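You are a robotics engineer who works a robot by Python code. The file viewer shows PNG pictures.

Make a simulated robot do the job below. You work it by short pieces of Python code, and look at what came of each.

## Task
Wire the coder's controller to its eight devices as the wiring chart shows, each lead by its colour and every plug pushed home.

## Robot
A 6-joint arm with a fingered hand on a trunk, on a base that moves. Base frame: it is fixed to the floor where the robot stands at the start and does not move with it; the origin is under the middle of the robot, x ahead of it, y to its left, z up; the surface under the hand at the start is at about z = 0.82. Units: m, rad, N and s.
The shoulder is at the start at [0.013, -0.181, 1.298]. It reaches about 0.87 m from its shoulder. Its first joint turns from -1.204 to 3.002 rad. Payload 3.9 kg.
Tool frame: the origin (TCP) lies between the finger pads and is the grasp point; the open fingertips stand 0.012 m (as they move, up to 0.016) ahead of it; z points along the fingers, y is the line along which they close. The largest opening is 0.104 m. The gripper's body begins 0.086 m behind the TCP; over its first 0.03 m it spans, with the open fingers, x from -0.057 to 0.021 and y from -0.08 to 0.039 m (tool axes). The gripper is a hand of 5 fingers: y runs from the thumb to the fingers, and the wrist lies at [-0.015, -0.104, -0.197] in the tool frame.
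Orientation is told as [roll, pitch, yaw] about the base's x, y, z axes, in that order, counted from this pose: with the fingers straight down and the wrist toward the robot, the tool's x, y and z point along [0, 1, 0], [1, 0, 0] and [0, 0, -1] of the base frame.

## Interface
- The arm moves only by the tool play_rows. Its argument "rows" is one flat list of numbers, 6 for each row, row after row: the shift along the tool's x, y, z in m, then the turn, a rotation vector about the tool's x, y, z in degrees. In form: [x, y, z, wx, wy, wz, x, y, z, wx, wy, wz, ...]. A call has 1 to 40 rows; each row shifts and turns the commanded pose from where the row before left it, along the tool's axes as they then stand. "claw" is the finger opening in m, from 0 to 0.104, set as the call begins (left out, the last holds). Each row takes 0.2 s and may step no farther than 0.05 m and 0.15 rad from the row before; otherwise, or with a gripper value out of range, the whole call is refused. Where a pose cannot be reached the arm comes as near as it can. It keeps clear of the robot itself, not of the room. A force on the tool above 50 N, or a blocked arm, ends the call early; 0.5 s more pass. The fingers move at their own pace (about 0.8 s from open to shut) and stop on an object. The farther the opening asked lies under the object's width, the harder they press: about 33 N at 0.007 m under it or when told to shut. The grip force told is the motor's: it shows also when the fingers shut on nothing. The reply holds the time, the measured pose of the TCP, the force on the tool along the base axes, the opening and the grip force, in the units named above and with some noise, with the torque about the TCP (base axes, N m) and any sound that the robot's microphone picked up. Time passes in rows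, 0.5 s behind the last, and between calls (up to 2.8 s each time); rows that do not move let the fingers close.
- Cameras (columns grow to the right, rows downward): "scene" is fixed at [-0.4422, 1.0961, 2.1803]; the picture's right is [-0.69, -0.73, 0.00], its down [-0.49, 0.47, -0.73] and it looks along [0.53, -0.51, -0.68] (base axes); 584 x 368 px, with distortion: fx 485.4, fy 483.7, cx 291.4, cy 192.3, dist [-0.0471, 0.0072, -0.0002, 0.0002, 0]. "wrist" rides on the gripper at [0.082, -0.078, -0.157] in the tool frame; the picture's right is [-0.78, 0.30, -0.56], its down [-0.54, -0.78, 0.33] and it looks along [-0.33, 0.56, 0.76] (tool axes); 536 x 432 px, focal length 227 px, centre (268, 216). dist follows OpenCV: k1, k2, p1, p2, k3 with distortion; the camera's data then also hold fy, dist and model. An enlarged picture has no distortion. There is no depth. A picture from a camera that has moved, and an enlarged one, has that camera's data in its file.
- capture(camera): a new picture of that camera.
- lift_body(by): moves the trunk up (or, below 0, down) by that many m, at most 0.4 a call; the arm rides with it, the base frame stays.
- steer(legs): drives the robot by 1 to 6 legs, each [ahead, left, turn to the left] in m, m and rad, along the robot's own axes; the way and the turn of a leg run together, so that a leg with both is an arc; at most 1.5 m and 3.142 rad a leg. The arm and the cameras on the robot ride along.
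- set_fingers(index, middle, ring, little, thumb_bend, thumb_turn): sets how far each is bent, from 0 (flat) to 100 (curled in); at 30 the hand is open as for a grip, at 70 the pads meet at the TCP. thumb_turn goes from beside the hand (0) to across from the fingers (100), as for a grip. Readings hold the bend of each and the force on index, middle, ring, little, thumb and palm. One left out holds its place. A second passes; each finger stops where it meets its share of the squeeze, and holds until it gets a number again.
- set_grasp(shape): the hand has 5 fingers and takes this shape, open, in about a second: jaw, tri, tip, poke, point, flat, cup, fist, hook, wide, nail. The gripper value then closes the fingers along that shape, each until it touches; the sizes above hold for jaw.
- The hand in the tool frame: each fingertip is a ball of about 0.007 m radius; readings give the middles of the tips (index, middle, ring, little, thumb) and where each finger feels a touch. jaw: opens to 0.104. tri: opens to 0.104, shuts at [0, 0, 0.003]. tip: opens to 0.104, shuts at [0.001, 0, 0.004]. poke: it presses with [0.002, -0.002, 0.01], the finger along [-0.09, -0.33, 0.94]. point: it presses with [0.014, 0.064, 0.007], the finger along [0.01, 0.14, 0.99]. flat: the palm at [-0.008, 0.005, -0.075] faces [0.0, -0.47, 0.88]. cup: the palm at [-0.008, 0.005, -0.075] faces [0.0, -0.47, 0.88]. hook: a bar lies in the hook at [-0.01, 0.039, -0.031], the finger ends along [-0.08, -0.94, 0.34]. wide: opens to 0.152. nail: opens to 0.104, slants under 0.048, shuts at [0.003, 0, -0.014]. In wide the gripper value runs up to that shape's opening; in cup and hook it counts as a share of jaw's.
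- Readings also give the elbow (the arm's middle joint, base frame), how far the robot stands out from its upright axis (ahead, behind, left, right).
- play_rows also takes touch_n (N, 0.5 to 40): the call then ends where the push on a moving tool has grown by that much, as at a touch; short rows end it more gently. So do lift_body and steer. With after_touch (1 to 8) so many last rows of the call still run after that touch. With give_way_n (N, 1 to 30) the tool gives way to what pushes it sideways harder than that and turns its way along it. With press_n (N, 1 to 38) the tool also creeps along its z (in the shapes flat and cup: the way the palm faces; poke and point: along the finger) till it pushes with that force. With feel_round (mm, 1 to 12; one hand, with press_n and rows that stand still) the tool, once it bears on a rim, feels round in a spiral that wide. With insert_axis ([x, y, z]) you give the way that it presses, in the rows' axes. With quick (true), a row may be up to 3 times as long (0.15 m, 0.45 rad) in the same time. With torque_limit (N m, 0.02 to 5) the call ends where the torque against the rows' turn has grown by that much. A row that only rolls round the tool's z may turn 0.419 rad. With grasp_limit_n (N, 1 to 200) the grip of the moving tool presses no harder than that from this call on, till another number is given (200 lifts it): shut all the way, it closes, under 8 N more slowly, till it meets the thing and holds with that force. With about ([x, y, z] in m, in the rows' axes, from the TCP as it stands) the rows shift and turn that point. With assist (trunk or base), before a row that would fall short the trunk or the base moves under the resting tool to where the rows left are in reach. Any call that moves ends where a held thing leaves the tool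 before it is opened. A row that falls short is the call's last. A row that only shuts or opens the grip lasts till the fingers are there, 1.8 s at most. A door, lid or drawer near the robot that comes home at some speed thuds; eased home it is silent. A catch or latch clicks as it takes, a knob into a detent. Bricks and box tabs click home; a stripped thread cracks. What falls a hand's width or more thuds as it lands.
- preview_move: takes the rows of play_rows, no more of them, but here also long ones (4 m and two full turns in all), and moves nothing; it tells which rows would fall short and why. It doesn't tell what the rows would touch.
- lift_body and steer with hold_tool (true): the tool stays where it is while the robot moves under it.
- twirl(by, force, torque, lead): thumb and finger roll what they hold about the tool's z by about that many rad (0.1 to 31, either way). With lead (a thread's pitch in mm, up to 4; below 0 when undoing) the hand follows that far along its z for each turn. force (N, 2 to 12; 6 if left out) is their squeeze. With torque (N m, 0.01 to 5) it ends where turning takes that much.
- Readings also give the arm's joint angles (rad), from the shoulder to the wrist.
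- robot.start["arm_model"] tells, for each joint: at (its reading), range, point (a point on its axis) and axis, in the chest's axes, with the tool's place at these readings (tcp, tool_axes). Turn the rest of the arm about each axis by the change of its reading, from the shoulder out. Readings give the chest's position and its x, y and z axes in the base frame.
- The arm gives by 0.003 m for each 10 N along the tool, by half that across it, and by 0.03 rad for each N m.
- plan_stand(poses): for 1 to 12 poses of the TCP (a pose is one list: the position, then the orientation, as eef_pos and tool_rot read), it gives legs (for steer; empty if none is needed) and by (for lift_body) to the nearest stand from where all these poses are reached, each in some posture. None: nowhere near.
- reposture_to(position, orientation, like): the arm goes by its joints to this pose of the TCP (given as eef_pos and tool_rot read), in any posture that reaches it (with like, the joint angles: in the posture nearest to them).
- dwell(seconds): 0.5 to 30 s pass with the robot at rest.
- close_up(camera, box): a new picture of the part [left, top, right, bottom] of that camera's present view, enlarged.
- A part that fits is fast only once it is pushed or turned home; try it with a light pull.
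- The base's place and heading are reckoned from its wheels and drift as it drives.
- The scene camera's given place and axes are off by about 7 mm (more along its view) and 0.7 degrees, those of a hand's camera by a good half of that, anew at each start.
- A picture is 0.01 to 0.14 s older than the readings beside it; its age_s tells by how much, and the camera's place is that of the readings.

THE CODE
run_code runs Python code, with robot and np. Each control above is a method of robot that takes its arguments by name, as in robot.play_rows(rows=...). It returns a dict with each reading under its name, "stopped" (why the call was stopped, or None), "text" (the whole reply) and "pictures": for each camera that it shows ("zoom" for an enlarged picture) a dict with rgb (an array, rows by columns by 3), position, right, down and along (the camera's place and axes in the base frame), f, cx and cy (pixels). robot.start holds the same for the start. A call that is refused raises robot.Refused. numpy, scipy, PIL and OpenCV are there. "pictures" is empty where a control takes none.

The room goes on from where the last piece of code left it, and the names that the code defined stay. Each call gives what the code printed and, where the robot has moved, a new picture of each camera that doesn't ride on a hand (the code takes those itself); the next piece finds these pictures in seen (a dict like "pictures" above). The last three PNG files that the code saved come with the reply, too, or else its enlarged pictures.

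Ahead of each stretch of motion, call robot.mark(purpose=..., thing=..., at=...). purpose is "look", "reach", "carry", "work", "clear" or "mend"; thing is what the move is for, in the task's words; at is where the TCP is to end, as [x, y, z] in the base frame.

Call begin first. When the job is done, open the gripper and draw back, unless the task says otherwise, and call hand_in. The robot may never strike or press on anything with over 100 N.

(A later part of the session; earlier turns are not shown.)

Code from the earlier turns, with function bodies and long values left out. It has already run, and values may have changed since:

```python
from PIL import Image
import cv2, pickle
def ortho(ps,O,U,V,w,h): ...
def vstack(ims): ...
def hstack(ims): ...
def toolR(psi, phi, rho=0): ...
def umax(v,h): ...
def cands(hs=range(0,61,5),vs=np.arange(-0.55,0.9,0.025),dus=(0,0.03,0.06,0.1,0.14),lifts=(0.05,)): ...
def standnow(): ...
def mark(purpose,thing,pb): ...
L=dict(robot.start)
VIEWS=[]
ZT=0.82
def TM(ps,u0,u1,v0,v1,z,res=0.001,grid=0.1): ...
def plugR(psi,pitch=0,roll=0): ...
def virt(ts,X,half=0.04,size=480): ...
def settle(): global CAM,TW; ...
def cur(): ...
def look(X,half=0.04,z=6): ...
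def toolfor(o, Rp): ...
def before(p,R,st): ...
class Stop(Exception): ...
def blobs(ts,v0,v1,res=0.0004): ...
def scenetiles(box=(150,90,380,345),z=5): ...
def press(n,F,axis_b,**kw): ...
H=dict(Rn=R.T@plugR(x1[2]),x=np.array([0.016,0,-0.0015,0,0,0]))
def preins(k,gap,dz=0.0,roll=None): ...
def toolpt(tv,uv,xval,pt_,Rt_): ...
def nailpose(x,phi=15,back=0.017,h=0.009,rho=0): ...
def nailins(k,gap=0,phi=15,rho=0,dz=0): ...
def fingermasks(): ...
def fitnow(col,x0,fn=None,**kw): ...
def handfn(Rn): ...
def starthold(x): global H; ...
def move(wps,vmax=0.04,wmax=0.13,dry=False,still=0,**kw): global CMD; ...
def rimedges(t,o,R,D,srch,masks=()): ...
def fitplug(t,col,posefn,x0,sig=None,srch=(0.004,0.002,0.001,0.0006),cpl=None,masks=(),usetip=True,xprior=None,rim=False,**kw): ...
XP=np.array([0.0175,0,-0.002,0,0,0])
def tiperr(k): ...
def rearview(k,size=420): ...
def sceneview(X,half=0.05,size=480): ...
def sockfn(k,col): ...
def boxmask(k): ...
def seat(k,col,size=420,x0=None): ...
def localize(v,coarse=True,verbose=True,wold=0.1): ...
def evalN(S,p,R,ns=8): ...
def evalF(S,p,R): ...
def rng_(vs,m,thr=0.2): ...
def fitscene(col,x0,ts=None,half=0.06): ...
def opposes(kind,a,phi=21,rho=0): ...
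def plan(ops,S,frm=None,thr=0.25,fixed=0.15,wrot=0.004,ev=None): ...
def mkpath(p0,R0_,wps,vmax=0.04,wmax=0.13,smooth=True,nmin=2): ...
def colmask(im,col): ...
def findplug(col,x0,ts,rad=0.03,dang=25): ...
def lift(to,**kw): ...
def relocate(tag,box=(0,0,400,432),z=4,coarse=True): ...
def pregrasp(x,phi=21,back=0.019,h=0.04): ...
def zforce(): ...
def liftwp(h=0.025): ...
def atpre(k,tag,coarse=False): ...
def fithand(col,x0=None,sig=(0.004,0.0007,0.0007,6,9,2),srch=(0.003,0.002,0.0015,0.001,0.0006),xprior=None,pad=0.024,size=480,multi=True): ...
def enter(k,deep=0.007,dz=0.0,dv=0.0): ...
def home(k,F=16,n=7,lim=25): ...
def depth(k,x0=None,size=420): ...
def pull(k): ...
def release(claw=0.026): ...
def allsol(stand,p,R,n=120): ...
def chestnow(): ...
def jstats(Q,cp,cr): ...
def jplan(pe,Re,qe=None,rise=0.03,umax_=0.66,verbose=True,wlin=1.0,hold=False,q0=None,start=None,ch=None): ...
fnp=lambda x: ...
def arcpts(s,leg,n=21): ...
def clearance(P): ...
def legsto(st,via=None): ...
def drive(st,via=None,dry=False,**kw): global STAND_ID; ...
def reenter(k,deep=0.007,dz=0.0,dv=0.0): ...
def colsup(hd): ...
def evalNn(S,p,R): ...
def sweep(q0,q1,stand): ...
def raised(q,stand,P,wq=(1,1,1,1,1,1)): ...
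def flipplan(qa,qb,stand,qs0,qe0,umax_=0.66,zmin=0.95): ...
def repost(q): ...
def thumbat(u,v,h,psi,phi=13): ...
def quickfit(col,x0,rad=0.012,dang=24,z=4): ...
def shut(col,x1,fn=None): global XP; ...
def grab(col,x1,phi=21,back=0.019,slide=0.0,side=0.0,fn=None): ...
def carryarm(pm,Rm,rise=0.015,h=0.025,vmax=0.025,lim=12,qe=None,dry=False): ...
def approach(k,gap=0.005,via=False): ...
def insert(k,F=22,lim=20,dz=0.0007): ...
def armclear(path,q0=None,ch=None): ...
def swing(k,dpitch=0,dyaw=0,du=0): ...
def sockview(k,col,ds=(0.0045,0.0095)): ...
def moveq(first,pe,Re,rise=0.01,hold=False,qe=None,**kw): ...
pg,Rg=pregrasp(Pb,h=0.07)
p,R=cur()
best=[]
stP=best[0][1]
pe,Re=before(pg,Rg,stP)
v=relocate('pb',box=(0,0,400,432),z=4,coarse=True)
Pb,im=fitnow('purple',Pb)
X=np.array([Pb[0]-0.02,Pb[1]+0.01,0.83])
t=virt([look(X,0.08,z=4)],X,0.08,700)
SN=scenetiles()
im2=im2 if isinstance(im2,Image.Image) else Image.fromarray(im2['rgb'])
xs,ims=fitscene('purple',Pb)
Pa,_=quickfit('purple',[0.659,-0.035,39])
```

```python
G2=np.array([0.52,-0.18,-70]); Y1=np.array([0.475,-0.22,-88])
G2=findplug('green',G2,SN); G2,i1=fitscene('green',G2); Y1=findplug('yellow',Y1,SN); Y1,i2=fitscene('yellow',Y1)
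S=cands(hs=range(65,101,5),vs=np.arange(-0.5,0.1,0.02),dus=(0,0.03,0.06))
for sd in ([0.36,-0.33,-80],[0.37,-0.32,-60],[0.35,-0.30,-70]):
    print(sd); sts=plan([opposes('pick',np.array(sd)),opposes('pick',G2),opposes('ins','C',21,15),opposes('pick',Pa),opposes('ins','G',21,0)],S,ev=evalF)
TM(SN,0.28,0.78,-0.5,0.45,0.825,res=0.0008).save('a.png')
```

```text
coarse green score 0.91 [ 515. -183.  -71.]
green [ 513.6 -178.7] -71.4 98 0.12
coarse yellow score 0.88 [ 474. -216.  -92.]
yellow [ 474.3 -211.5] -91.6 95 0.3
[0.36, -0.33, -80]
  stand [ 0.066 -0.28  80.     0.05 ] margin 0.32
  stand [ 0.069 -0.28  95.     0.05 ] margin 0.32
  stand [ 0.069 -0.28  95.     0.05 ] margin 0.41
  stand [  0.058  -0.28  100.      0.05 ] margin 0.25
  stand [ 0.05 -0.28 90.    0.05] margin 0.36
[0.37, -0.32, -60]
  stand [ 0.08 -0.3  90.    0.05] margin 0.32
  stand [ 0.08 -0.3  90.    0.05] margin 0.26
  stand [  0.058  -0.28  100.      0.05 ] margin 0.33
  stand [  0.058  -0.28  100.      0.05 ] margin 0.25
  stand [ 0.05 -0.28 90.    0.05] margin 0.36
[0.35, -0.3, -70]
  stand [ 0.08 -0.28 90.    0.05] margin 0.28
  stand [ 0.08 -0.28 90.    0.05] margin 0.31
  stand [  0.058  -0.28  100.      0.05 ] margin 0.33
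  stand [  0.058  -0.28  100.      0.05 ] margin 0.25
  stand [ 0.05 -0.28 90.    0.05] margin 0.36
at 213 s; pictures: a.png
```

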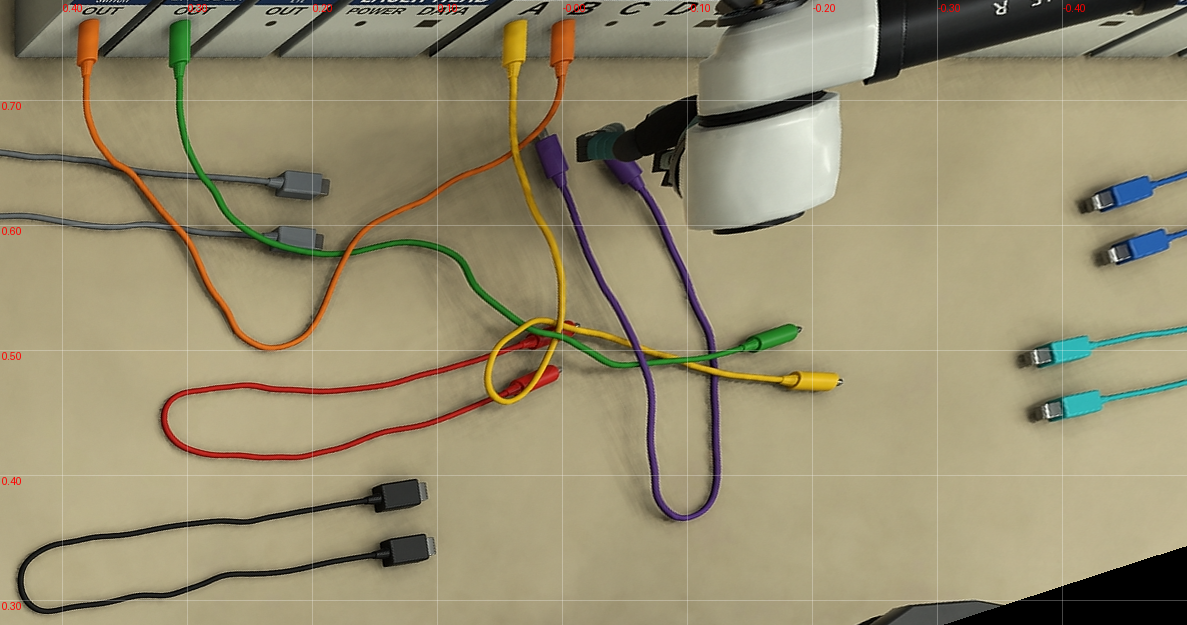

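```python
def mg(st,poses,ev=None):
    ev=evalF if ev is None else ev
    return min(float(ev([st],*pp)[0][0]) for pp in poses)
for st in ([0.069,-0.28,95,0.05],[0.06,-0.32,95,0.05],[0.075,-0.25,92,0.05]):
    print(st,umax(st[1],st[2]),'G2 %.2f C %.2f'%(mg(st,opposes('pick',G2)),mg(st,opposes('ins','C',21,15))))
    for uv in ((0.36,-0.33),(0.39,-0.33),(0.37,-0.30)):
        print('   ',uv,[(ps,round(mg(st,opposes('pick',np.array([*uv,ps]))),2)) for ps in (-40,-50,-60,-70,-80,-90)])
```

```text
[0.069, -0.28, 95, 0.05] 0.06855742539126775 G2 0.32 C 0.41
    (0.36, -0.33) [(-40, 0.21), (-50, 0.15), (-60, 0.07), (-70, -1.0), (-80, -1.0), (-90, -1.0)]
    (0.39, -0.33) [(-40, 0.14), (-50, 0.08), (-60, -1.0), (-70, -1.0), (-80, -1.0), (-90, -1.0)]
    (0.37, -0.3) [(-40, 0.29), (-50, 0.24), (-60, 0.16), (-70, 0.05), (-80, -1.0), (-90, -1.0)]
[0.06, -0.32, 95, 0.05] 0.06855742539126775 G2 0.32 C 0.20
    (0.36, -0.33) [(-40, 0.33), (-50, 0.28), (-60, 0.2), (-70, 0.09), (-80, -1.0), (-90, -1.0)]
    (0.39, -0.33) [(-40, 0.27), (-50, 0.21), (-60, 0.11), (-70, -1.0), (-80, -1.0), (-90, -1.0)]
    (0.37, -0.3) [(-40, 0.28), (-50, 0.37), (-60, 0.3), (-70, 0.2), (-80, 0.07), (-90, -1.0)]
[0.075, -0.25, 92, 0.05] 0.0753403476485392 G2 0.31 C 0.40
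    (0.36, -0.33) [(-40, 0.17), (-50, 0.12), (-60, 0.05), (-70, -1.0), (-80, -1.0), (-90, -1.0)]
    (0.39, -0.33) [(-40, 0.12), (-50, 0.06), (-60, -1.0), (-70, -1.0), (-80, -1.0), (-90, -1.0)]
    (0.37, -0.3) [(-40, 0.26), (-50, 0.21), (-60, 0.14), (-70, 0.04), (-80, -1.0), (-90, -1.0)]
at 213 s; pictures: none, as the robot has not moved
```

```python
stQ=np.array([0.065,-0.30,95,0.05]); SD=np.array([0.385,-0.31,-50])
print(mg(stQ,opposes('pick',SD)),mg(stQ,opposes('pick',G2)),mg(stQ,opposes('ins','C',21,15)))
s0=standnow()
for pm in ([0.62,0.0,0.90],[0.60,-0.03,0.90],[0.58,-0.06,0.90],[0.60,0.04,0.90]):
    print(pm,[(ps,round(mg(s0,[(np.array(pm),toolR(ps,21))]),2)) for ps in (-45,-30,-15,0,15)])
for pm in ([0.58,-0.15,0.90],[0.52,-0.23,0.90],[0.45,-0.28,0.88]):
    print(pm,[(ps,round(mg(stQ,[(np.array(pm),toolR(ps,21))]),2)) for ps in (-60,-45,-30,-15,0,15)])
```

```text
0.23124389022456004 0.379342566011599 0.34427357956754245
[0.62, 0.0, 0.9] [(-45, 0.14), (-30, 0.18), (-15, 0.26), (0, 0.21), (15, 0.02)]
[0.6, -0.03, 0.9] [(-45, 0.22), (-30, 0.17), (-15, 0.08), (0, -1.0), (15, -1.0)]
[0.58, -0.06, 0.9] [(-45, -1.0), (-30, -1.0), (-15, -1.0), (0, -1.0), (15, -1.0)]
[0.6, 0.04, 0.9] [(-45, -1.0), (-30, 0.0), (-15, 0.04), (0, 0.13), (15, 0.26)]
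[0.58, -0.15, 0.9] [(-60, 0.23), (-45, 0.25), (-30, 0.24), (-15, 0.21), (0, 0.13), (15, -0.02)]
[0.52, -0.23, 0.9] [(-60, -1.0), (-45, -1.0), (-30, -1.0), (-15, -1.0), (0, -1.0), (15, -1.0)]
[0.45, -0.28, 0.88] [(-60, -1.0), (-45, -1.0), (-30, 0.05), (-15, 0.2), (0, 0.23), (15, 0.2)]
at 213 s; pictures: none, as the robot has not moved
```

```python
def reachmap(st,psi,z=0.85,phi=21,rho=0,us=np.arange(0.74,0.29,-0.03),vs=None,ev=None,Rf=None):
    ev=evalF if ev is None else ev
    vs=np.arange(st[1]+0.45,st[1]-0.25,-0.035) if vs is None else vs
    R=toolR(psi,phi,rho) if Rf is None else Rf
    U,V=np.meshgrid(us,vs,indexing='ij'); S=np.c_[st[0]-U.ravel(),st[1]-V.ravel(),0*U.ravel()+st[2],0*U.ravel()+st[3]]
    m,Q,W=ev(S,np.array([0,0,z]),R); det=jstats(Q,np.zeros(3),np.eye(3))[5]
    print('psi',psi,'z',z); print('      '+' '.join('%4d'%round(v*100) for v in vs))
    for i,u in enumerate(us): print('%5.2f '%u+' '.join(('%s%3d'%('+' if det[i*len(vs)+j]>0 else '-',round(m[i*len(vs)+j]*100)) if m[i*len(vs)+j]>0 else '   .') for j in range(len(vs))))
for ps in (-70,-45,0): reachmap(stQ,ps,0.86)
```

```text
psi -70 z 0.86
        15   12    8    5    1   -2   -6  -10  -13  -17  -20  -24  -27  -31  -34  -38  -41  -45  -48  -52
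 0.74    .    .    .    .    .    .    .    .    .    .    .    .    .    .    .    .    .    .    .    .
 0.71    .    .    .    .    .    .    .    .    .    .    .    .    . +  2 +  8 + 11 + 11 +  8 +  1    .
 0.68    .    .    .    .    .    .    .    .    .    . +  7 + 17 + 18 + 18 + 18 + 10 +  1    .    .    .
 0.65    .    .    .    .    .    .    .    . +  6 + 20 + 24 + 23 + 20 + 15    .    .    .    .    .    .
 0.62    .    .    .    .    .    .    . + 11 + 16 + 25 + 28 + 21 + 12    .    .    .    .    .    .    .
 0.59    .    .    .    .    .    . +  8 + 12 + 20 + 31 + 27 + 15    .    .    .    .    .    .    .    .
 0.56    .    .    .    .    . +  6 +  8 + 15 + 25 + 35 + 24 +  4    .    .    .    .    .    .    .    .
 0.53    .    .    .    . +  5 +  5 + 10 + 18 + 28 + 36 + 21    .    .    .    .    .    .    .    .    .
 0.50    .    .    . +  6 +  3 +  5 + 11 + 20 + 31 + 37 + 21    .    .    .    .    .    .    .    .    .
 0.47    .    .    . +  2 +  2 +  6 + 12 + 21 + 33 + 39 + 23    .    .    .    .    .    .    .    .    .
 0.44    .    . +  5 +  1 +  2 +  6 + 13 + 22 + 33 + 43 + 29 +  8    .    .    .    .    .    .    .    .
 0.41    .    . +  2 +  0 +  2 +  6 + 12 + 21 + 33 + 46 + 36 + 21    .    .    .    .    .    .    .    .
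 0.38    . +  8 +  1    . +  1 +  5 + 12 + 20 + 30 + 43 + 44 + 30 + 12    .    .    .    .    .    .    .
 0.35    . +  5 +  0    . +  1 +  5 + 10 + 18 + 27 + 39 + 52 + 37 + 21 +  6    .    .    .    .    .    .
 0.32    . +  4    .    . +  0 +  4 +  9 + 15 + 24 + 33 + 45 + 43 + 29 + 15 +  2    .    .    .    .    .
 0.29 +  2 +  4    .    .    . +  2 +  6 + 12 + 19 + 28 + 37 + 48 + 35 + 22 + 10    .    .    .    .    .
psi -45 z 0.86
        15   12    8    5    1   -2   -6  -10  -13  -17  -20  -24  -27  -31  -34  -38  -41  -45  -48  -52
 0.74    .    .    .    .    .    .    .    .    .    .    . + 10 + 18 + 19 + 19 + 20 +  9 +  2    .    .
 0.71    .    .    .    .    .    .    .    .    . + 13 + 23 + 24 + 22 + 19 +  9    .    .    .    .    .
 0.68    .    .    .    .    .    .    . +  4 + 17 + 22 + 30 + 26 + 19 +  7    .    .    .    .    .    .
 0.65    .    .    .    .    .    . +  9 + 10 + 15 + 24 + 31 + 23 +  9    .    .    .    .    .    .    .
 0.62    .    .    .    .    . +  8 +  5 +  8 + 15 + 26 + 31 + 17    .    .    .    .    .    .    .    .
 0.59    .    .    .    . +  3 +  1 +  2 +  7 + 16 + 28 + 29 + 11    .    .    .    .    .    .    .    .
 0.56    .    .    .    .    .    . +  0 +  6 + 16 + 29 + 29 +  8    .    .    .    .    .    .    .    .
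 0.53    .    .    .    .    .    .    . +  5 + 15 + 29 + 31 + 11    .    .    .    .    .    .    .    .
 0.50    .    .    .    .    .    .    . +  4 + 14 + 27 + 35 + 18    .    .    .    .    .    .    .    .
 0.47    .    .    .    .    .    .    . +  2 + 12 + 24 + 39 + 26 +  7    .    .    .    .    .    .    .
 0.44    .    .    .    .    .    .    .    . +  8 + 20 + 34 + 35 + 20    .    .    .    .    .    .    .
 0.41    . +  2    .    .    .    .    .    . +  5 + 15 + 27 + 42 + 28 + 12    .    .    .    .    .    .
 0.38    .    .    .    .    .    .    .    . +  0 +  9 + 20 + 33 + 35 + 21 +  8    .    .    .    .    .
 0.35    .    .    .    .    .    .    .    .    . +  3 + 13 + 23 + 35 + 28 + 16 +  4    .    .    .    .
 0.32    .    .    .    .    .    .    .    .    .    . +  5 + 14 + 24 + 34 + 22 + 10    .    .    .    .
 0.29    .    .    .    .    .    .    .    .    .    .    . +  5 + 13 + 22 + 27 + 15 +  4    .    .    .
psi 0 z 0.86
        15   12    8    5    1   -2   -6  -10  -13  -17  -20  -24  -27  -31  -34  -38  -41  -45  -48  -52
 0.74    .    .    .    .    .    . + 16 + 35 + 41 + 35 + 25 +  9    .    .    .    .    .    .    .    .
 0.71    .    .    .    .    . +  6 + 24 + 33 + 41 + 34 + 20    .    .    .    .    .    .    .    .    .
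 0.68    .    .    .    .    . + 12 + 22 + 28 + 38 + 32 + 15    .    .    .    .    .    .    .    .    .
 0.65    .    .    .    .    . + 13 + 17 + 24 + 34 + 33 + 14    .    .    .    .    .    .    .    .    .
 0.62    .    .    .    . +  3 +  7 + 11 + 19 + 29 + 34 + 17    .    .    .    .    .    .    .    .    .
 0.59    .    .    .    .    . +  1 +  6 + 13 + 24 + 37 + 23    .    .    .    .    .    .    .    .    .
 0.56    .    .    .    .    .    . +  0 +  7 + 17 + 30 + 31 + 16    .    .    .    .    .    .    .    .
 0.53    .    .    .    .    .    .    . +  1 + 10 + 21 + 34 + 27 +  9    .    .    .    .    .    .    .
 0.50    .    .    .    .    .    .    .    . +  2 + 12 + 23 + 34 + 19 +  5    .    .    .    .    .    .
 0.47    .    .    .    .    .    .    .    .    . +  2 + 12 + 23 + 27 + 14 +  2    .    .    .    .    .
 0.44    .    .    .    .    .    .    .    .    .    . +  1 + 11 + 20 + 21 +  9    .    .    .    .    .
 0.41    .    .    .    .    .    .    .    .    .    .    .    . +  7 + 16 + 15 +  4    .    .    .    .
 0.38    .    .    .    .    .    .    .    .    .    .    .    .    . +  4 + 12 +  8    .    .    .    .
 0.35    .    .    .    .    .    .    .    .    .    .    .    .    .    . +  1 +  2    .    .    .    .
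 0.32    .    .    .    .    .    .    .    .    .    .    .    .    .    .    .    .    .    .    .    .
 0.29    .    .    .    .    .    .    .    .    .    .    .    .    .    .    .    .    .    .    .    .
at 213 s; pictures: none, as the robot has not moved
```

```python
pm=np.array([0.62,-0.025,0.90]); Rm=toolR(-22,21)
print(mg(standnow(),[(pm,Rm)]))
SD=np.array([0.385,-0.31,-42])
mark('carry','purple lead plug (lay its strand on the near side, off the green and yellow leads)',nailpose(SD,21,0.019,0.0075)[0])
carryarm(pm,Rm,rise=0.01)
drive(stQ)
v=relocate('sd',box=(0,0,400,432),z=4,coarse=True)
im=fithand('purple',xprior=XP,size=420)
SN=scenetiles(); TM(SN,0.28,0.78,-0.5,0.45,0.825,res=0.0008).save('a.png')
hstack([im,Image.fromarray(v['base']['rgb'])]).save('b.png')
```

```text
0.17859912679393375
jplan qe [-0.62  1.36  1.52 -1.95  1.65  0.33] min sv 0.034 flips 0 elbow 1.21 col 0.33 max tilt 21
[[0.65, 0.012, 0.838], [0.645, 0.006, 0.853], [0.64, -0.001, 0.867], [0.635, -0.007, 0.879], [0.63, -0.013, 0.888], [0.625, -0.019, 0.895], [0.62, -0.025, 0.9]]
t 216.0 stop None tcp [622.2 -25.1 898.2] rd-cam [ 0.2 -2.4 -0.3] F [ 0.3 -0.6 -0.5] w 0.0073 g 5.4 ff 6.5 6.3
    ['touch: [[0.0042, 0.0043, -0.0129], -, -, -, [0.0016, -0.0073, -0.0126]]']
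    miss mm [ 2.2 -0.1 -1.8] deg [ 0.05 -0.34  0.22] margin 0.19
   drive clearance 0.029 tcp u 0.604..0.622 end [ 0.604 -0.143  0.898]
t 218.5 stop None tcp [ 606.1 -132.7  898.7] rd-cam [ 0.6 -1.9  1.4] F [ 0.2 -0.5 -0.8] w 0.0073 g 6.0 ff 6.4 6.3
    ['touch: [[0.0038, 0.0053, -0.0131], -, -, -, [0.0022, -0.0078, -0.0123]]']
   stand [ 0.066 -0.292 95.809  0.05 ]
coarse score 9.6 of 11: yaw -0.4 du 1 dv -8
located; shift mm [-1.3  1.1] yaw 0.05 stand [ 0.064 -0.296 95.461  0.05 ] resid dv,dz {'D': (2.3, -2.8), 'E': (1.6, -2.6), 'F': (1.0, -2.6), 'G': (0.4, -2.6), 'H': (-0.2, -2.5), 'J': (-0.7, -2.4), 'K': (-1.2, -2.2), 'video': (-2.0, -2.1), 'usb': (-2.7, -2.1)}
in hand: ahead,left,up mm [17.5  1.6 -2.2] yaw,pitch,roll [5.4 3.1 0.1] n 56 rms 0.17 score 46
at 219 s; pictures: scene, a.png, b.png
```

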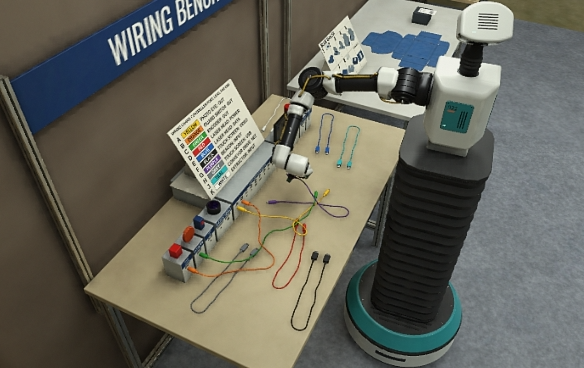

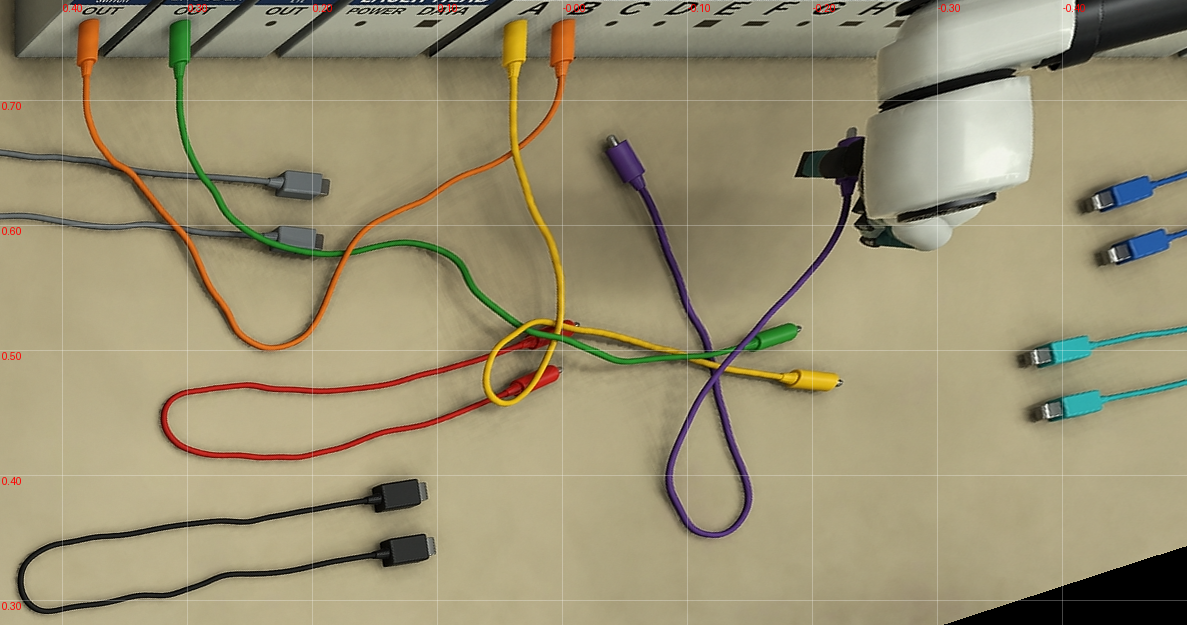

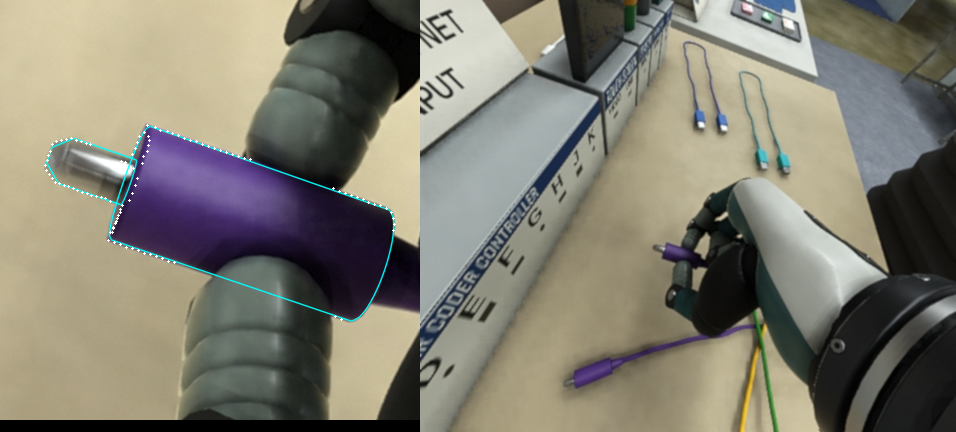

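```python
localize(v,coarse=False); localize(v,coarse=False)
SD=np.array([0.38,-0.31,-42])
pd,Rd=nailpose(SD,21,0.019,0.0085)
wp=[(np.array([0.53,-0.205,0.915]),toolR(-20,21)),(np.array([0.46,-0.255,0.905]),toolR(-27,21)),(np.array([0.40,-0.285,0.875]),toolR(-37,21)),(pd+[0,0,0.02],Rd,0.02),(pd,Rd,0.008)]
move(wp,vmax=0.03,dry=True)
```

```text
located; shift mm [-0. -0.] yaw 0.00 stand [ 0.064 -0.296 95.465  0.05 ] resid dv,dz {'D': (2.3, -2.8), 'E': (1.6, -2.6), 'F': (1.0, -2.6), 'G': (0.4, -2.6), 'H': (-0.2, -2.5), 'J': (-0.7, -2.4), 'K': (-1.2, -2.2), 'video': (-2.0, -2.1), 'usb': (-2.7, -2.1), 'beacon': (-3.5, -1.9)}
located; shift mm [0. 0.] yaw -0.00 stand [ 0.064 -0.296 95.461  0.05 ] resid dv,dz {'D': (2.3, -2.8), 'E': (1.6, -2.6), 'F': (1.0, -2.6), 'G': (0.4, -2.6), 'H': (-0.2, -2.5), 'J': (-0.7, -2.4), 'K': (-1.2, -2.2), 'video': (-2.0, -2.1), 'usb': (-2.7, -2.1)}
path n 16 margin 0.09 err 0.0697 elbow z 1.157 maxdq 0.23 qend [-0.77  0.77  1.83 -2.12  1.63  1.06]
would fall short: row 2, 3, 4, 5, 6 (row 2: the arm can't take that pose from this posture; short by 0.005 m and 0.017 rad; another posture of the arm reaches the last pose; with assist the robot looks for a place from which the rows are in reach)
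at 219 s; pictures: scene
```

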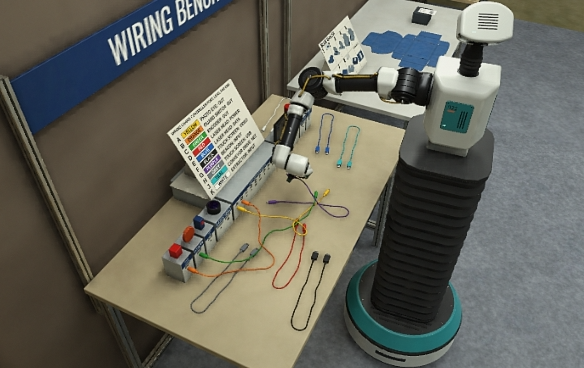

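```python
wp=jplan(pd+[0,0,0.03],Rd,rise=0.035,hold=True)
move(wp+[(pd,Rd,0.008)],vmax=0.03,dry=True)
```

```text
jplan qe [-0.83  0.88  1.92 -2.02  1.59  1.15] min sv 0.034 flips 0 elbow 1.18 col 0.28 max tilt 23
[[0.605, -0.139, 0.899], [0.562, -0.162, 0.901], [0.525, -0.188, 0.904], [0.484, -0.218, 0.904], [0.448, -0.246, 0.893], [0.407, -0.271, 0.87], [0.368, -0.298, 0.844]]
path n 17 margin 0.28 err 0.0000 elbow z 1.157 maxdq 0.13 qend [-0.77  0.77  1.83 -2.12  1.63  1.06]
every row is in reach
at 219 s; pictures: scene
```

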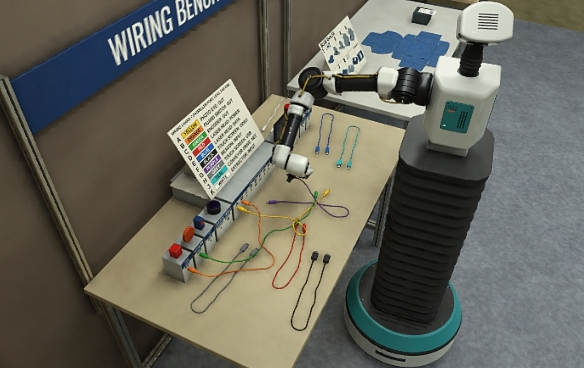

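```python
VIEWS.pop()
v=relocate('sd2',box=(0,0,400,432),z=4,coarse=True)
wp=jplan(pd+[0,0,0.03],Rd,rise=0.04,hold=True)
move(wp+[(pd+[0,0,0.004],Rd,0.008)],vmax=0.03)
SN=scenetiles(); TM(SN,0.25,0.78,-0.5,0.45,0.825,res=0.0008).save('a.png')
im=fithand('purple',xprior=XP,size=420)
hstack([im,Image.fromarray(robot.capture(camera='wrist')['pictures']['wrist']['rgb'])]).save('b.png')
p,R=cur(); print((p+R@H['o']).round(4),[(p+R@np.array(f)).round(4) for f in L['fingertips']])
```

```text
coarse score 9.2 of 11: yaw 0.0 du 1 dv -1
located; shift mm [ 0.3 -0.4] yaw 0.00 stand [ 0.065 -0.297 95.464  0.05 ] resid dv,dz {'D': (0.6, -0.2), 'E': (0.3, -0.0), 'F': (0.2, -0.0), 'G': (-0.0, -0.0), 'H': (-0.1, 0.1), 'J': (-0.2, 0.2), 'K': (-0.2, 0.4), 'video': (-0.1, 0.5), 'usb': (-0.2, 0.5), 'beacon': (-0.1, 0.7)}
jplan qe [-0.82  0.88  1.93 -2.03  1.6   1.15] min sv 0.034 flips 0 elbow 1.18 col 0.28 max tilt 24
[[0.607, -0.141, 0.899], [0.563, -0.163, 0.903], [0.525, -0.188, 0.908], [0.484, -0.218, 0.909], [0.448, -0.247, 0.897], [0.408, -0.271, 0.872], [0.368, -0.298, 0.844]]
t 222.6 stop None tcp [ 368.3 -297.3  819.4] rd-cam [-0.2 -1.4  0.7] F [ 0.3  0.1 -0.9] w 0.007 g 4.9 ff 5.9 5.6
    ['touch: [[0.0029, 0.0051, -0.0131], -, -, -, [0.0027, -0.008, -0.0126]]']
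    miss mm [0.2 1.1 1.5] deg [-0.2   0.18 -0.06] margin 0.27
in hand: ahead,left,up mm [19.6  0.3 -1.9] yaw,pitch,roll [0.6 1.6 0.1] n 59 rms 0.09 score 50
[ 0.382 -0.309  0.833] [array([ 0.36 , -0.303,  0.833]), array([ 0.349, -0.276,  0.871]), array([ 0.337, -0.262,  0.871]), array([ 0.329, -0.254,  0.873]), array([ 0.376, -0.286,  0.835])]
at 223 s; pictures: scene, a.png, b.png
```

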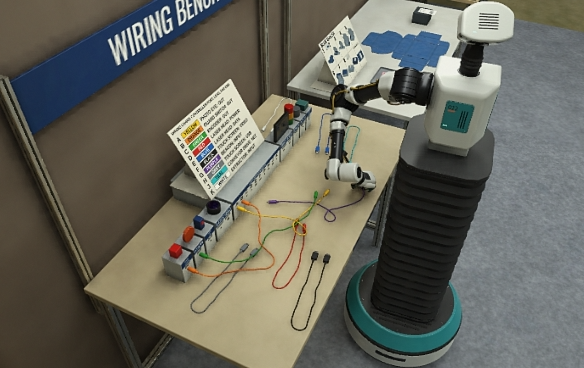

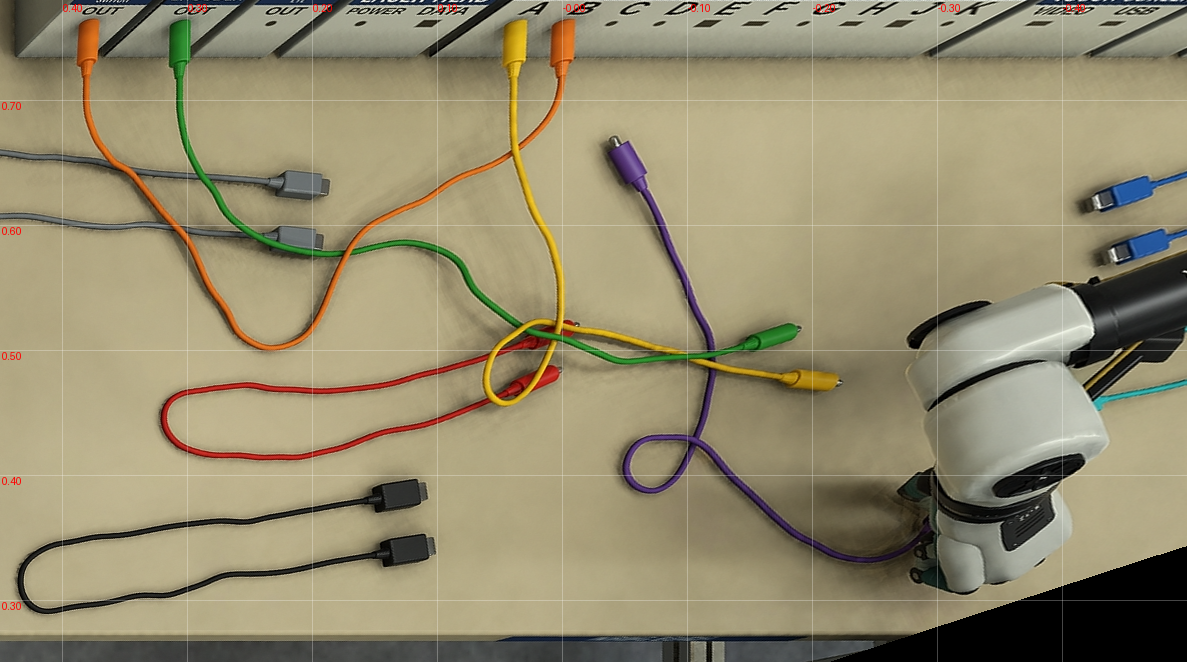

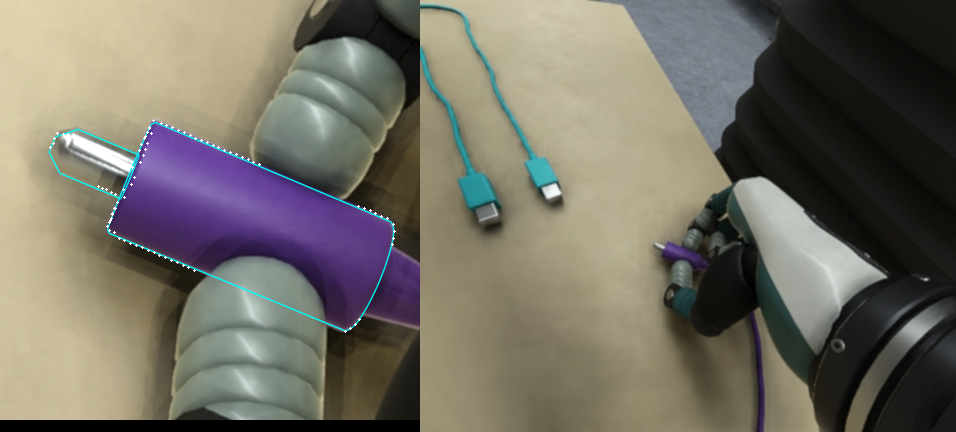

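```python
p,R=cur()
move([(p-[0,0,0.006],R,0.004)],touch_n=2)
mark('clear','purple lead plug',p+[0,0,0.04])
release(0.026)
X=np.array([0.50,0.01,0.835]); ts=scenetiles(box=(270,195,335,245),z=6)
t=virt(ts,X,0.06,800); X2=np.array([0.495,-0.11,0.83]); t2=virt(ts,X2,0.06,600)
hstack([Image.fromarray(t['rgb']),Image.fromarray(t2['rgb'])]).save('a.png')
```

```text
t 224.0 stop stopped in row 4: the force on the tool changed by as much as was asked; the commanded pose now lies on the row's line, as far along as the tool got tcp [ 368.6 -298.3  814.9] rd-cam [-0.8 -2.6 -0. ] F [1.1 0.4 1.7] w 0.0072 g 5.3 ff 6.6 7.2
    ['touch: [[0.0026, 0.0054, -0.013], -, -, -, [0.0025, -0.0094, -0.0143]]', "stopped in row 4: the force on the tool changed by as much as was asked; the commanded pose now lies on the row's line, as far along as the tool got"]
    miss mm [ 0.3 -1.   1.5] deg [ 0.03 -0.05  0.14] margin 0.36
t 225.3 stop None tcp [ 369.  -298.4  814.8] rd-cam [-0.7 -2.8 -0.1] F [-0.  -0.1  0.9] w 0.0298 g 7.1 ff 0.1 0.7
    ['mean force: [0.22, 0.22, 1.37]', 'touch: [-, -, -, -, [-0.0018, -0.0271, -0.0069]]']
at 226 s; pictures: scene, a.png
```

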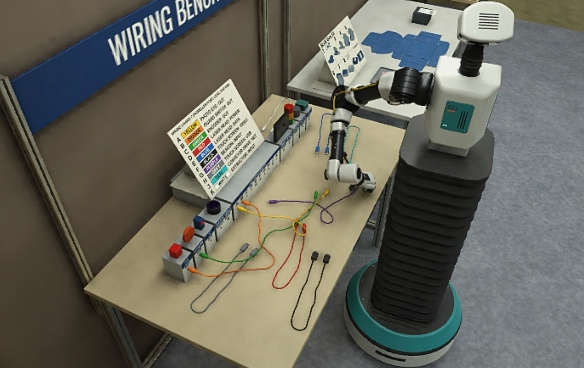

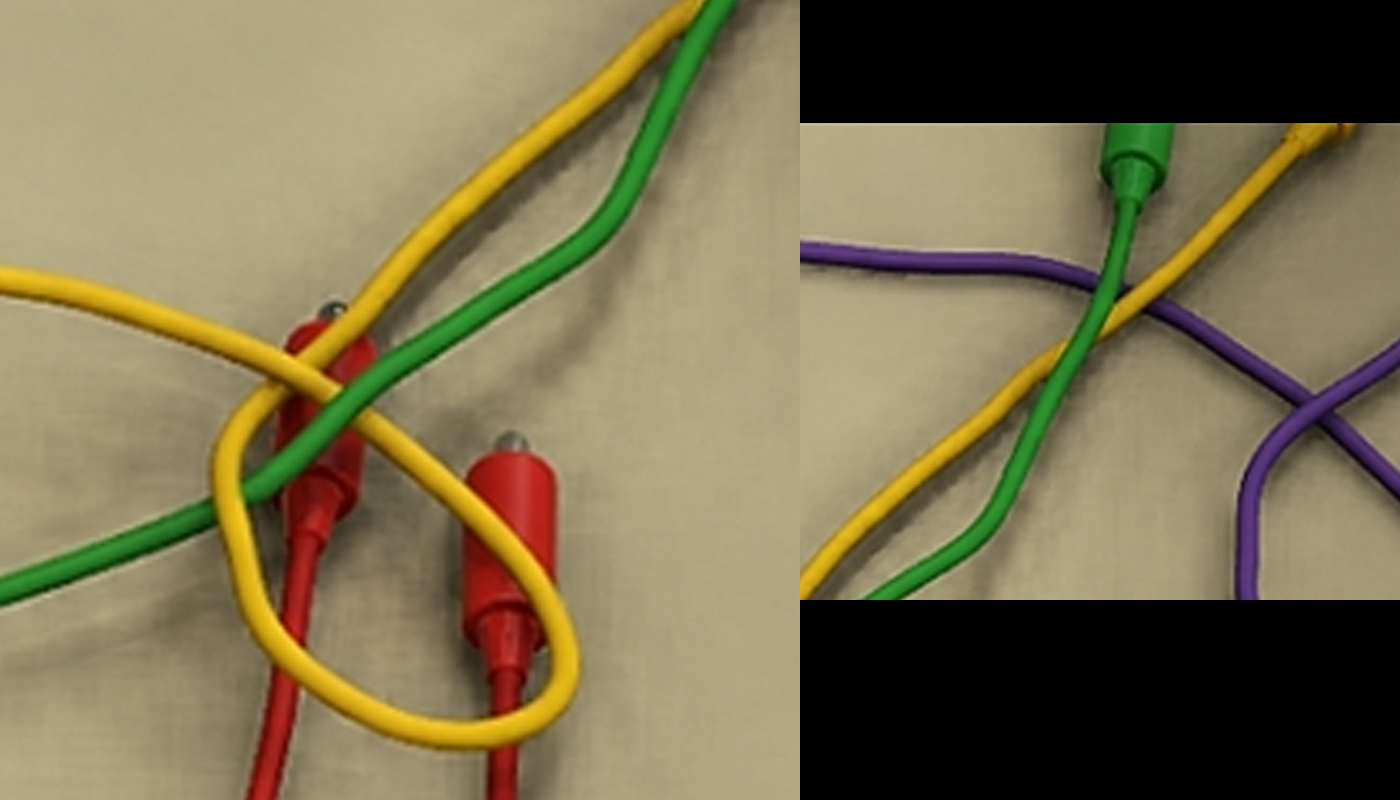

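```python
p,R=cur(); pg,Rg=pregrasp(G2,h=0.045)
mark('reach','green lead plug',nailpose(G2,21,0.019,0.0075)[0])
moveq([(p+[0,0,0.03],R,0.015)],pg,Rg,rise=0.015,claw=0.024)
v=relocate('g2',box=(0,0,400,432),z=3,coarse=False)
G2,ts=quickfit('green',G2); G2,im=fitnow('green',G2)
def padview(x,phi=21,back=0.019,ts=None,size=560,half=0.05,hgt=0.002,w=None):
    """top view round the grasp with the fingertips' landing spots"""
    pg_,Rg_=nailpose(x,phi,back,0.0075); X=np.r_[x[:2],ZT]-back*plugR(x[2])[:,0]
    ts=[look(X,half,z=4)] if ts is None else ts; res=2*half/size
    im=ortho(ts,[X[0]+half,X[1]+half,ZT+hgt],[0,-res,0],[-res,0,0],size,size); im=np.ascontiguousarray(im).astype(np.uint8)
    for k in (0,4):
        f=pg_+Rg_@np.array(L['fingertips'][k]); cv2.circle(im,(int((X[1]+half-f[1])/res),int((X[0]+half-f[0])/res)),int(0.007/res),(255,0,255),1)
    return Image.fromarray(im)
SN=scenetiles()
hstack([im,padview(G2),padview(G2,ts=SN)]).save('a.png')
```

```text
jplan qe [-0.48  1.08  1.25 -1.52  1.61  1.01] min sv 0.055 flips 0 elbow 1.18 col 0.28 max tilt 21
[[0.369, -0.298, 0.845], [0.392, -0.274, 0.857], [0.414, -0.249, 0.863], [0.437, -0.225, 0.864], [0.46, -0.2, 0.864], [0.482, -0.176, 0.861], [0.505, -0.151, 0.854]]
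t 228.6 stop None tcp [ 502.3 -149.6  853.7] rd-cam [ 0.1 -5.1  0.8] F [-0.2 -0.  -0.2] w 0.0236 g 0.0 ff 0.1 0.1
    miss mm [-2.8  1.8 -0.7] deg [-0.13 -0.16  0.01] margin 0.35
located; shift mm [0. 0.] yaw -0.01 stand [ 0.065 -0.297 95.449  0.05 ] resid dv,dz {}
coarse green score 0.90 [ 514.1 -178.2  -71.4]
fit [ 513.6 -177.7] [-72.6] n 93 rms 0.06
at 229 s; pictures: scene, a.png
```

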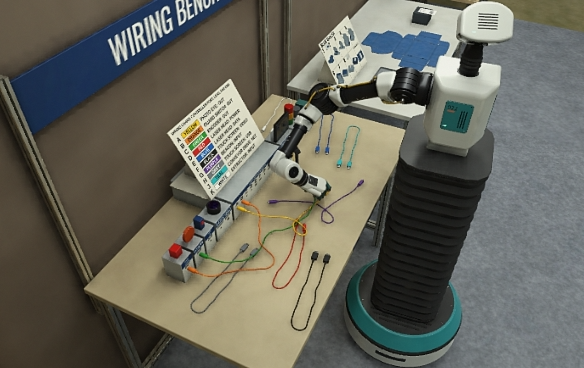

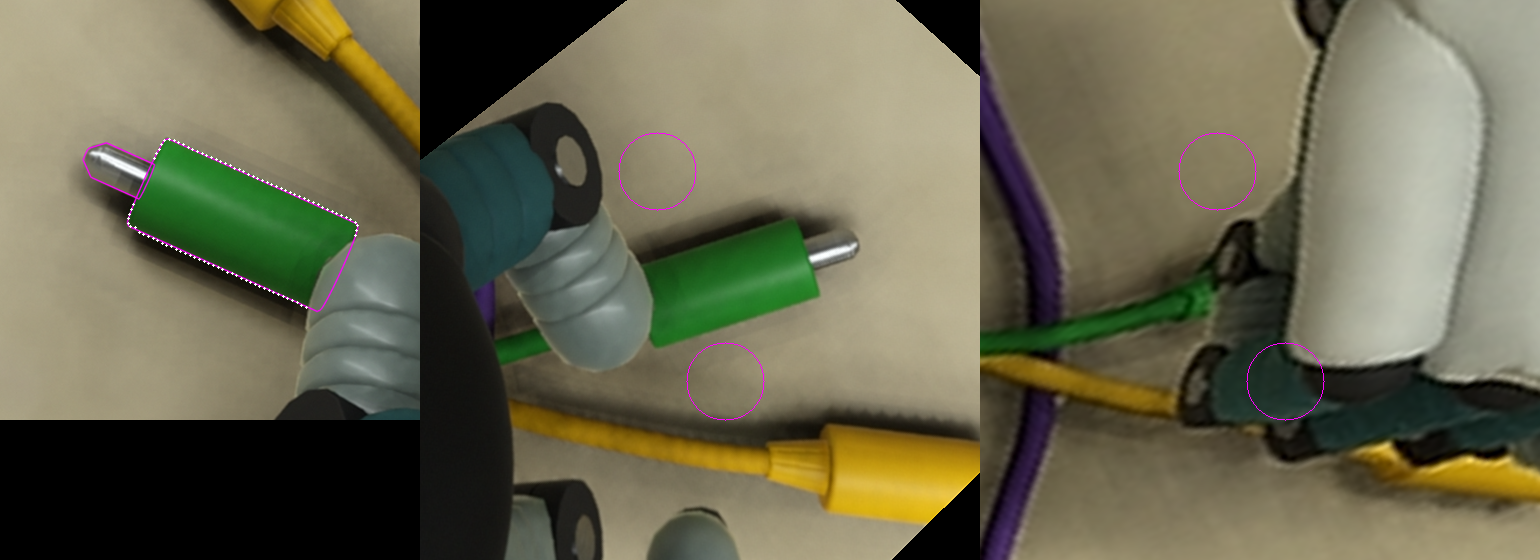

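```python
grab('green',G2,side=0.001)
```

```text
t 230.7 stop None tcp [ 510.9 -161.5  813.6] rd-cam [ 0.5 -3.4  0.9] F [-0.5  0.9  3.8] w 0.0242 g 0.1 ff 3.6 0.0
    ['touch: [[0.0019, 0.032, -0.0115], -, -, -, -]']
    miss mm [1.7 0.2 0.2] deg [ 0.02  0.09 -0.26] margin 0.39
   tips z [0.827 0.828] [3.6, 0.0, 0.1, 0.0, 0.0, 0.0]
fit [ 514.4 -177.9] [-71.9] n 93 rms 0.15
t 232.8 stop None tcp [ 510.8 -161.7  814. ] rd-cam [ 0.5 -3.5  0.9] F [-1.4  1.2  3.9] w 0.0082 g 5.2 ff 8.2 5.0
    ['mean force: [-1.13, -0.22, 3.49]', 'touch: [[0.0033, 0.0062, -0.0125], -, -, -, [0.0022, -0.0083, -0.0138]]']
start [17.9 -2.4 -0.8]
in hand: ahead,left,up mm [18.5 -0.3 -1. ] yaw,pitch,roll [ 0.1 -2.1 -0.3] n 58 rms 0.10 score 51
at 233 s; pictures: scene, a.png
```

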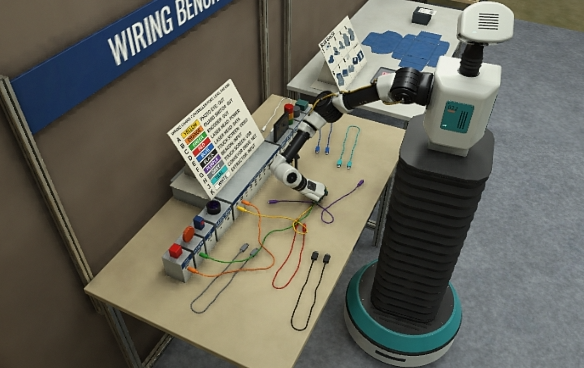

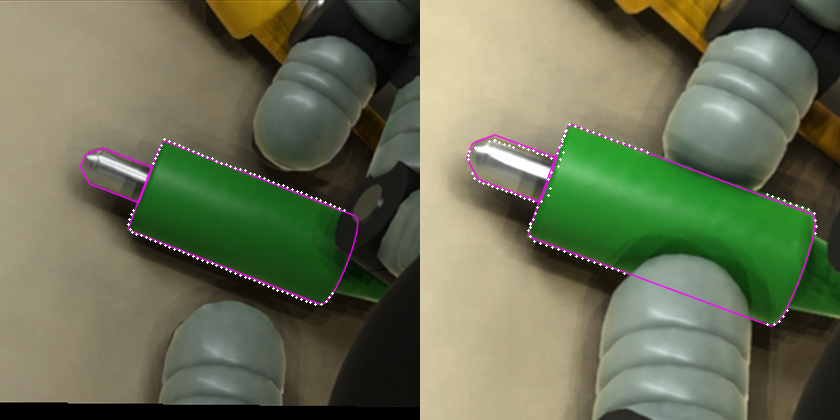

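```python
H['roll']=15
pm,Rm=preins('C',0.05,dz=0.012)
print(pm,mg(standnow(),[(pm,Rm),preins('C',-0.018)]))
mark('carry','green lead plug to controller socket C',preins('C',0.005)[0])
carryarm(pm,Rm,rise=0.015)
settle()
atpre('C','preC').save('a.png')
```

```text
[0.659 0.006 0.87 ] 0.3194286174591019
jplan qe [-0.03  1.02  1.16 -2.48  1.66 -0.03] min sv 0.061 flips 0 elbow 1.18 col 0.30 max tilt 27
[[0.511, -0.162, 0.839], [0.535, -0.134, 0.852], [0.56, -0.106, 0.862], [0.585, -0.078, 0.869], [0.61, -0.05, 0.873], [0.634, -0.022, 0.872], [0.659, 0.006, 0.87]]
t 236.8 stop None tcp [657.    4.7 870. ] rd-cam [-0.1 -1.2  0.2] F [ 0.2 -0.1  0.1] w 0.0074 g 5.5 ff 5.4 5.2
    ['touch: [[0.0028, 0.0062, -0.0123], -, -, -, [0.0013, -0.008, -0.013]]']
    miss mm [-1.9 -1.1  0.1] deg [0.21 0.1  0.06] margin 0.20
in hand: ahead,left,up mm [18.7 -0.6 -2.1] yaw,pitch,roll [ 2.5 -2.  -0.2] n 56 rms 0.09 score 56
located; shift mm [-0.4  1.3] yaw 0.03 stand [ 0.065 -0.296 95.478  0.05 ] resid dv,dz {'C': (0.1, -0.0), 'D': (0.0, 0.0), 'E': (0.1, 0.1), 'F': (0.0, 0.1), 'G': (-0.1, -0.0), 'H': (-0.2, 0.0), 'J': (0.0, 0.1)}
tip - socket mm [-52.    1.2  11.2] yaw,pitch,roll [ 2.4  0.7 15.2]
at 237 s; pictures: scene, a.png
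```

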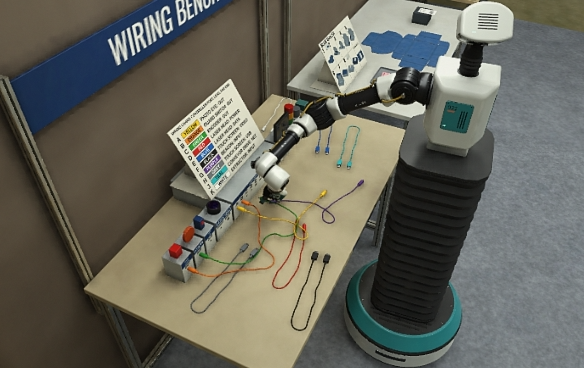

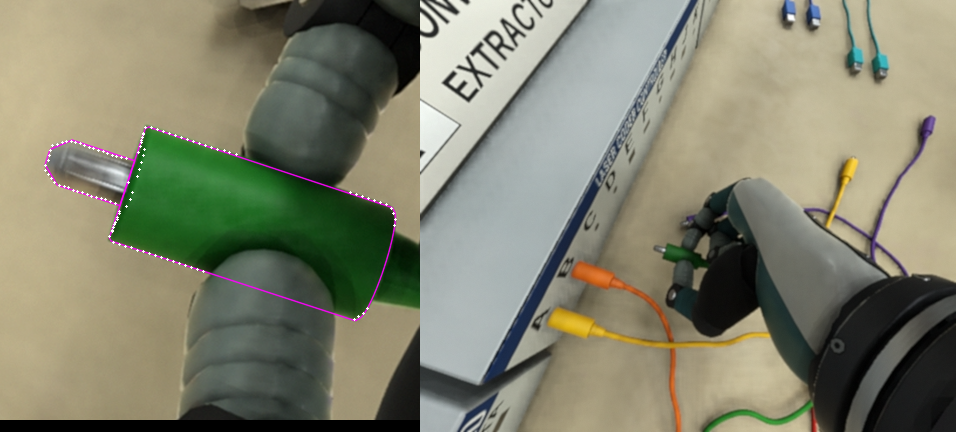

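```python
def insert(k,F=20,lim=30,dz=0.0007):
    e=enter(k,dz=dz); ims=[rearview(k,360)]
    if e[0]<0.002 and np.hypot(e[1],e[2]-dz)>0.001: e=reenter(k,dz=dz); ims.append(rearview(k,360))
    ok=False
    if e[0]>0.002:
        press(3,3,[1,0,0],claw=0.0,grasp_limit_n=lim); tiperr(k); ims.append(rearview(k,360))
        ok,e=home(k,F,6,lim=lim); ims.append(rearview(k,360))
    print('SNAP' if ok else 'NO SNAP'); return ok,ims
im=approach('C')
ok,ims=insert('C')
hstack([im]+ims).save('a.png')
```

```text
end q [ 0.14  1.01  0.81 -2.55  1.54 -0.24]
   arm clearance 0.063 ('cam', array([0.742, 0.031, 1.057]))
t 238.8 stop None tcp [704.    7.  861.8] rd-cam [-0.2 -1.3 -1.7] F [-0.1 -0.4 -0.3] w 0.0074 g 5.8 ff 5.0 5.0
    ['touch: [[0.004, 0.0057, -0.0124], -, -, -, [0.0031, -0.0087, -0.0139]]']
    miss mm [0.4 1.2 2.6] deg [-0.1  -0.02  0.47] margin 0.34
in hand: ahead,left,up mm [19.  -0.3 -2.4] yaw,pitch,roll [0. 2. 0.] n 49 rms 0.19 score 45
tip - socket mm [-4.2  0.2  4.1] yaw,pitch,roll [-3.   3.3 15.3]
tip - socket mm [-4.2  0.2  4.1] yaw,pitch,roll [-3.   3.3 15.3]
t 241.3 stop stopped in row 9: the force on the tool changed by as much as was asked; the commanded pose now lies on the row's line, as far along as the tool got tcp [711.6   6.7 855.6] rd-cam [ 0.8 -2.6  0.2] F [-2.  -0.4 -1.9] w 0.0068 g 11.9 ff 11.6 10.8
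    ['touch: [[0.0058, 0.0055, -0.0085], -, -, -, [0.0048, -0.0079, -0.0095]]', "stopped in row 9: the force on the tool changed by as much as was asked; the commanded pose now lies on the row's line, as far along as the tool got"]
    miss mm [-3.7 -0.1 -2.7] deg [-0.01  0.12 -0.12] margin 0.32
tip - socket mm [ 3.3 -0.2 -2.1] yaw,pitch,roll [-3.1  3.2 15.2]
t 242.1 stop None tcp [713.    7.7 857.1] rd-cam [ 1.3 -2.8 -0.3] F [-2.2  2.   1.2] w 0.0063 g 30.0 ff 24.8 26.6
    ['mean force: [-2.29, 0.59, 0.62]', 'touch: [[0.0007, 0.0051, -0.0077], -, -, -, [0.0034, -0.0082, -0.0106]]']
tip - socket mm [ 4.7  1.  -0.5] yaw,pitch,roll [-2.9  3.3 15.2]
t 243.6 stop None tcp [717.4   7.8 855.1] rd-cam [ 0.9 -2.9  1.8] F [-17.4   0.9   2.1] w 0.0064 g 30.0 ff 29.3 28.9
    ['mean force: [-11.85, -4.55, 0.21]', 'touch: [[0.002, 0.0056, -0.0102], -, -, -, [0.0014, -0.0065, -0.0114]]']
tip - socket mm [ 9.2  1.  -2.7] yaw,pitch,roll [-3.   2.9 15.3]
NO SNAP
at 244 s; pictures: scene, a.png
```

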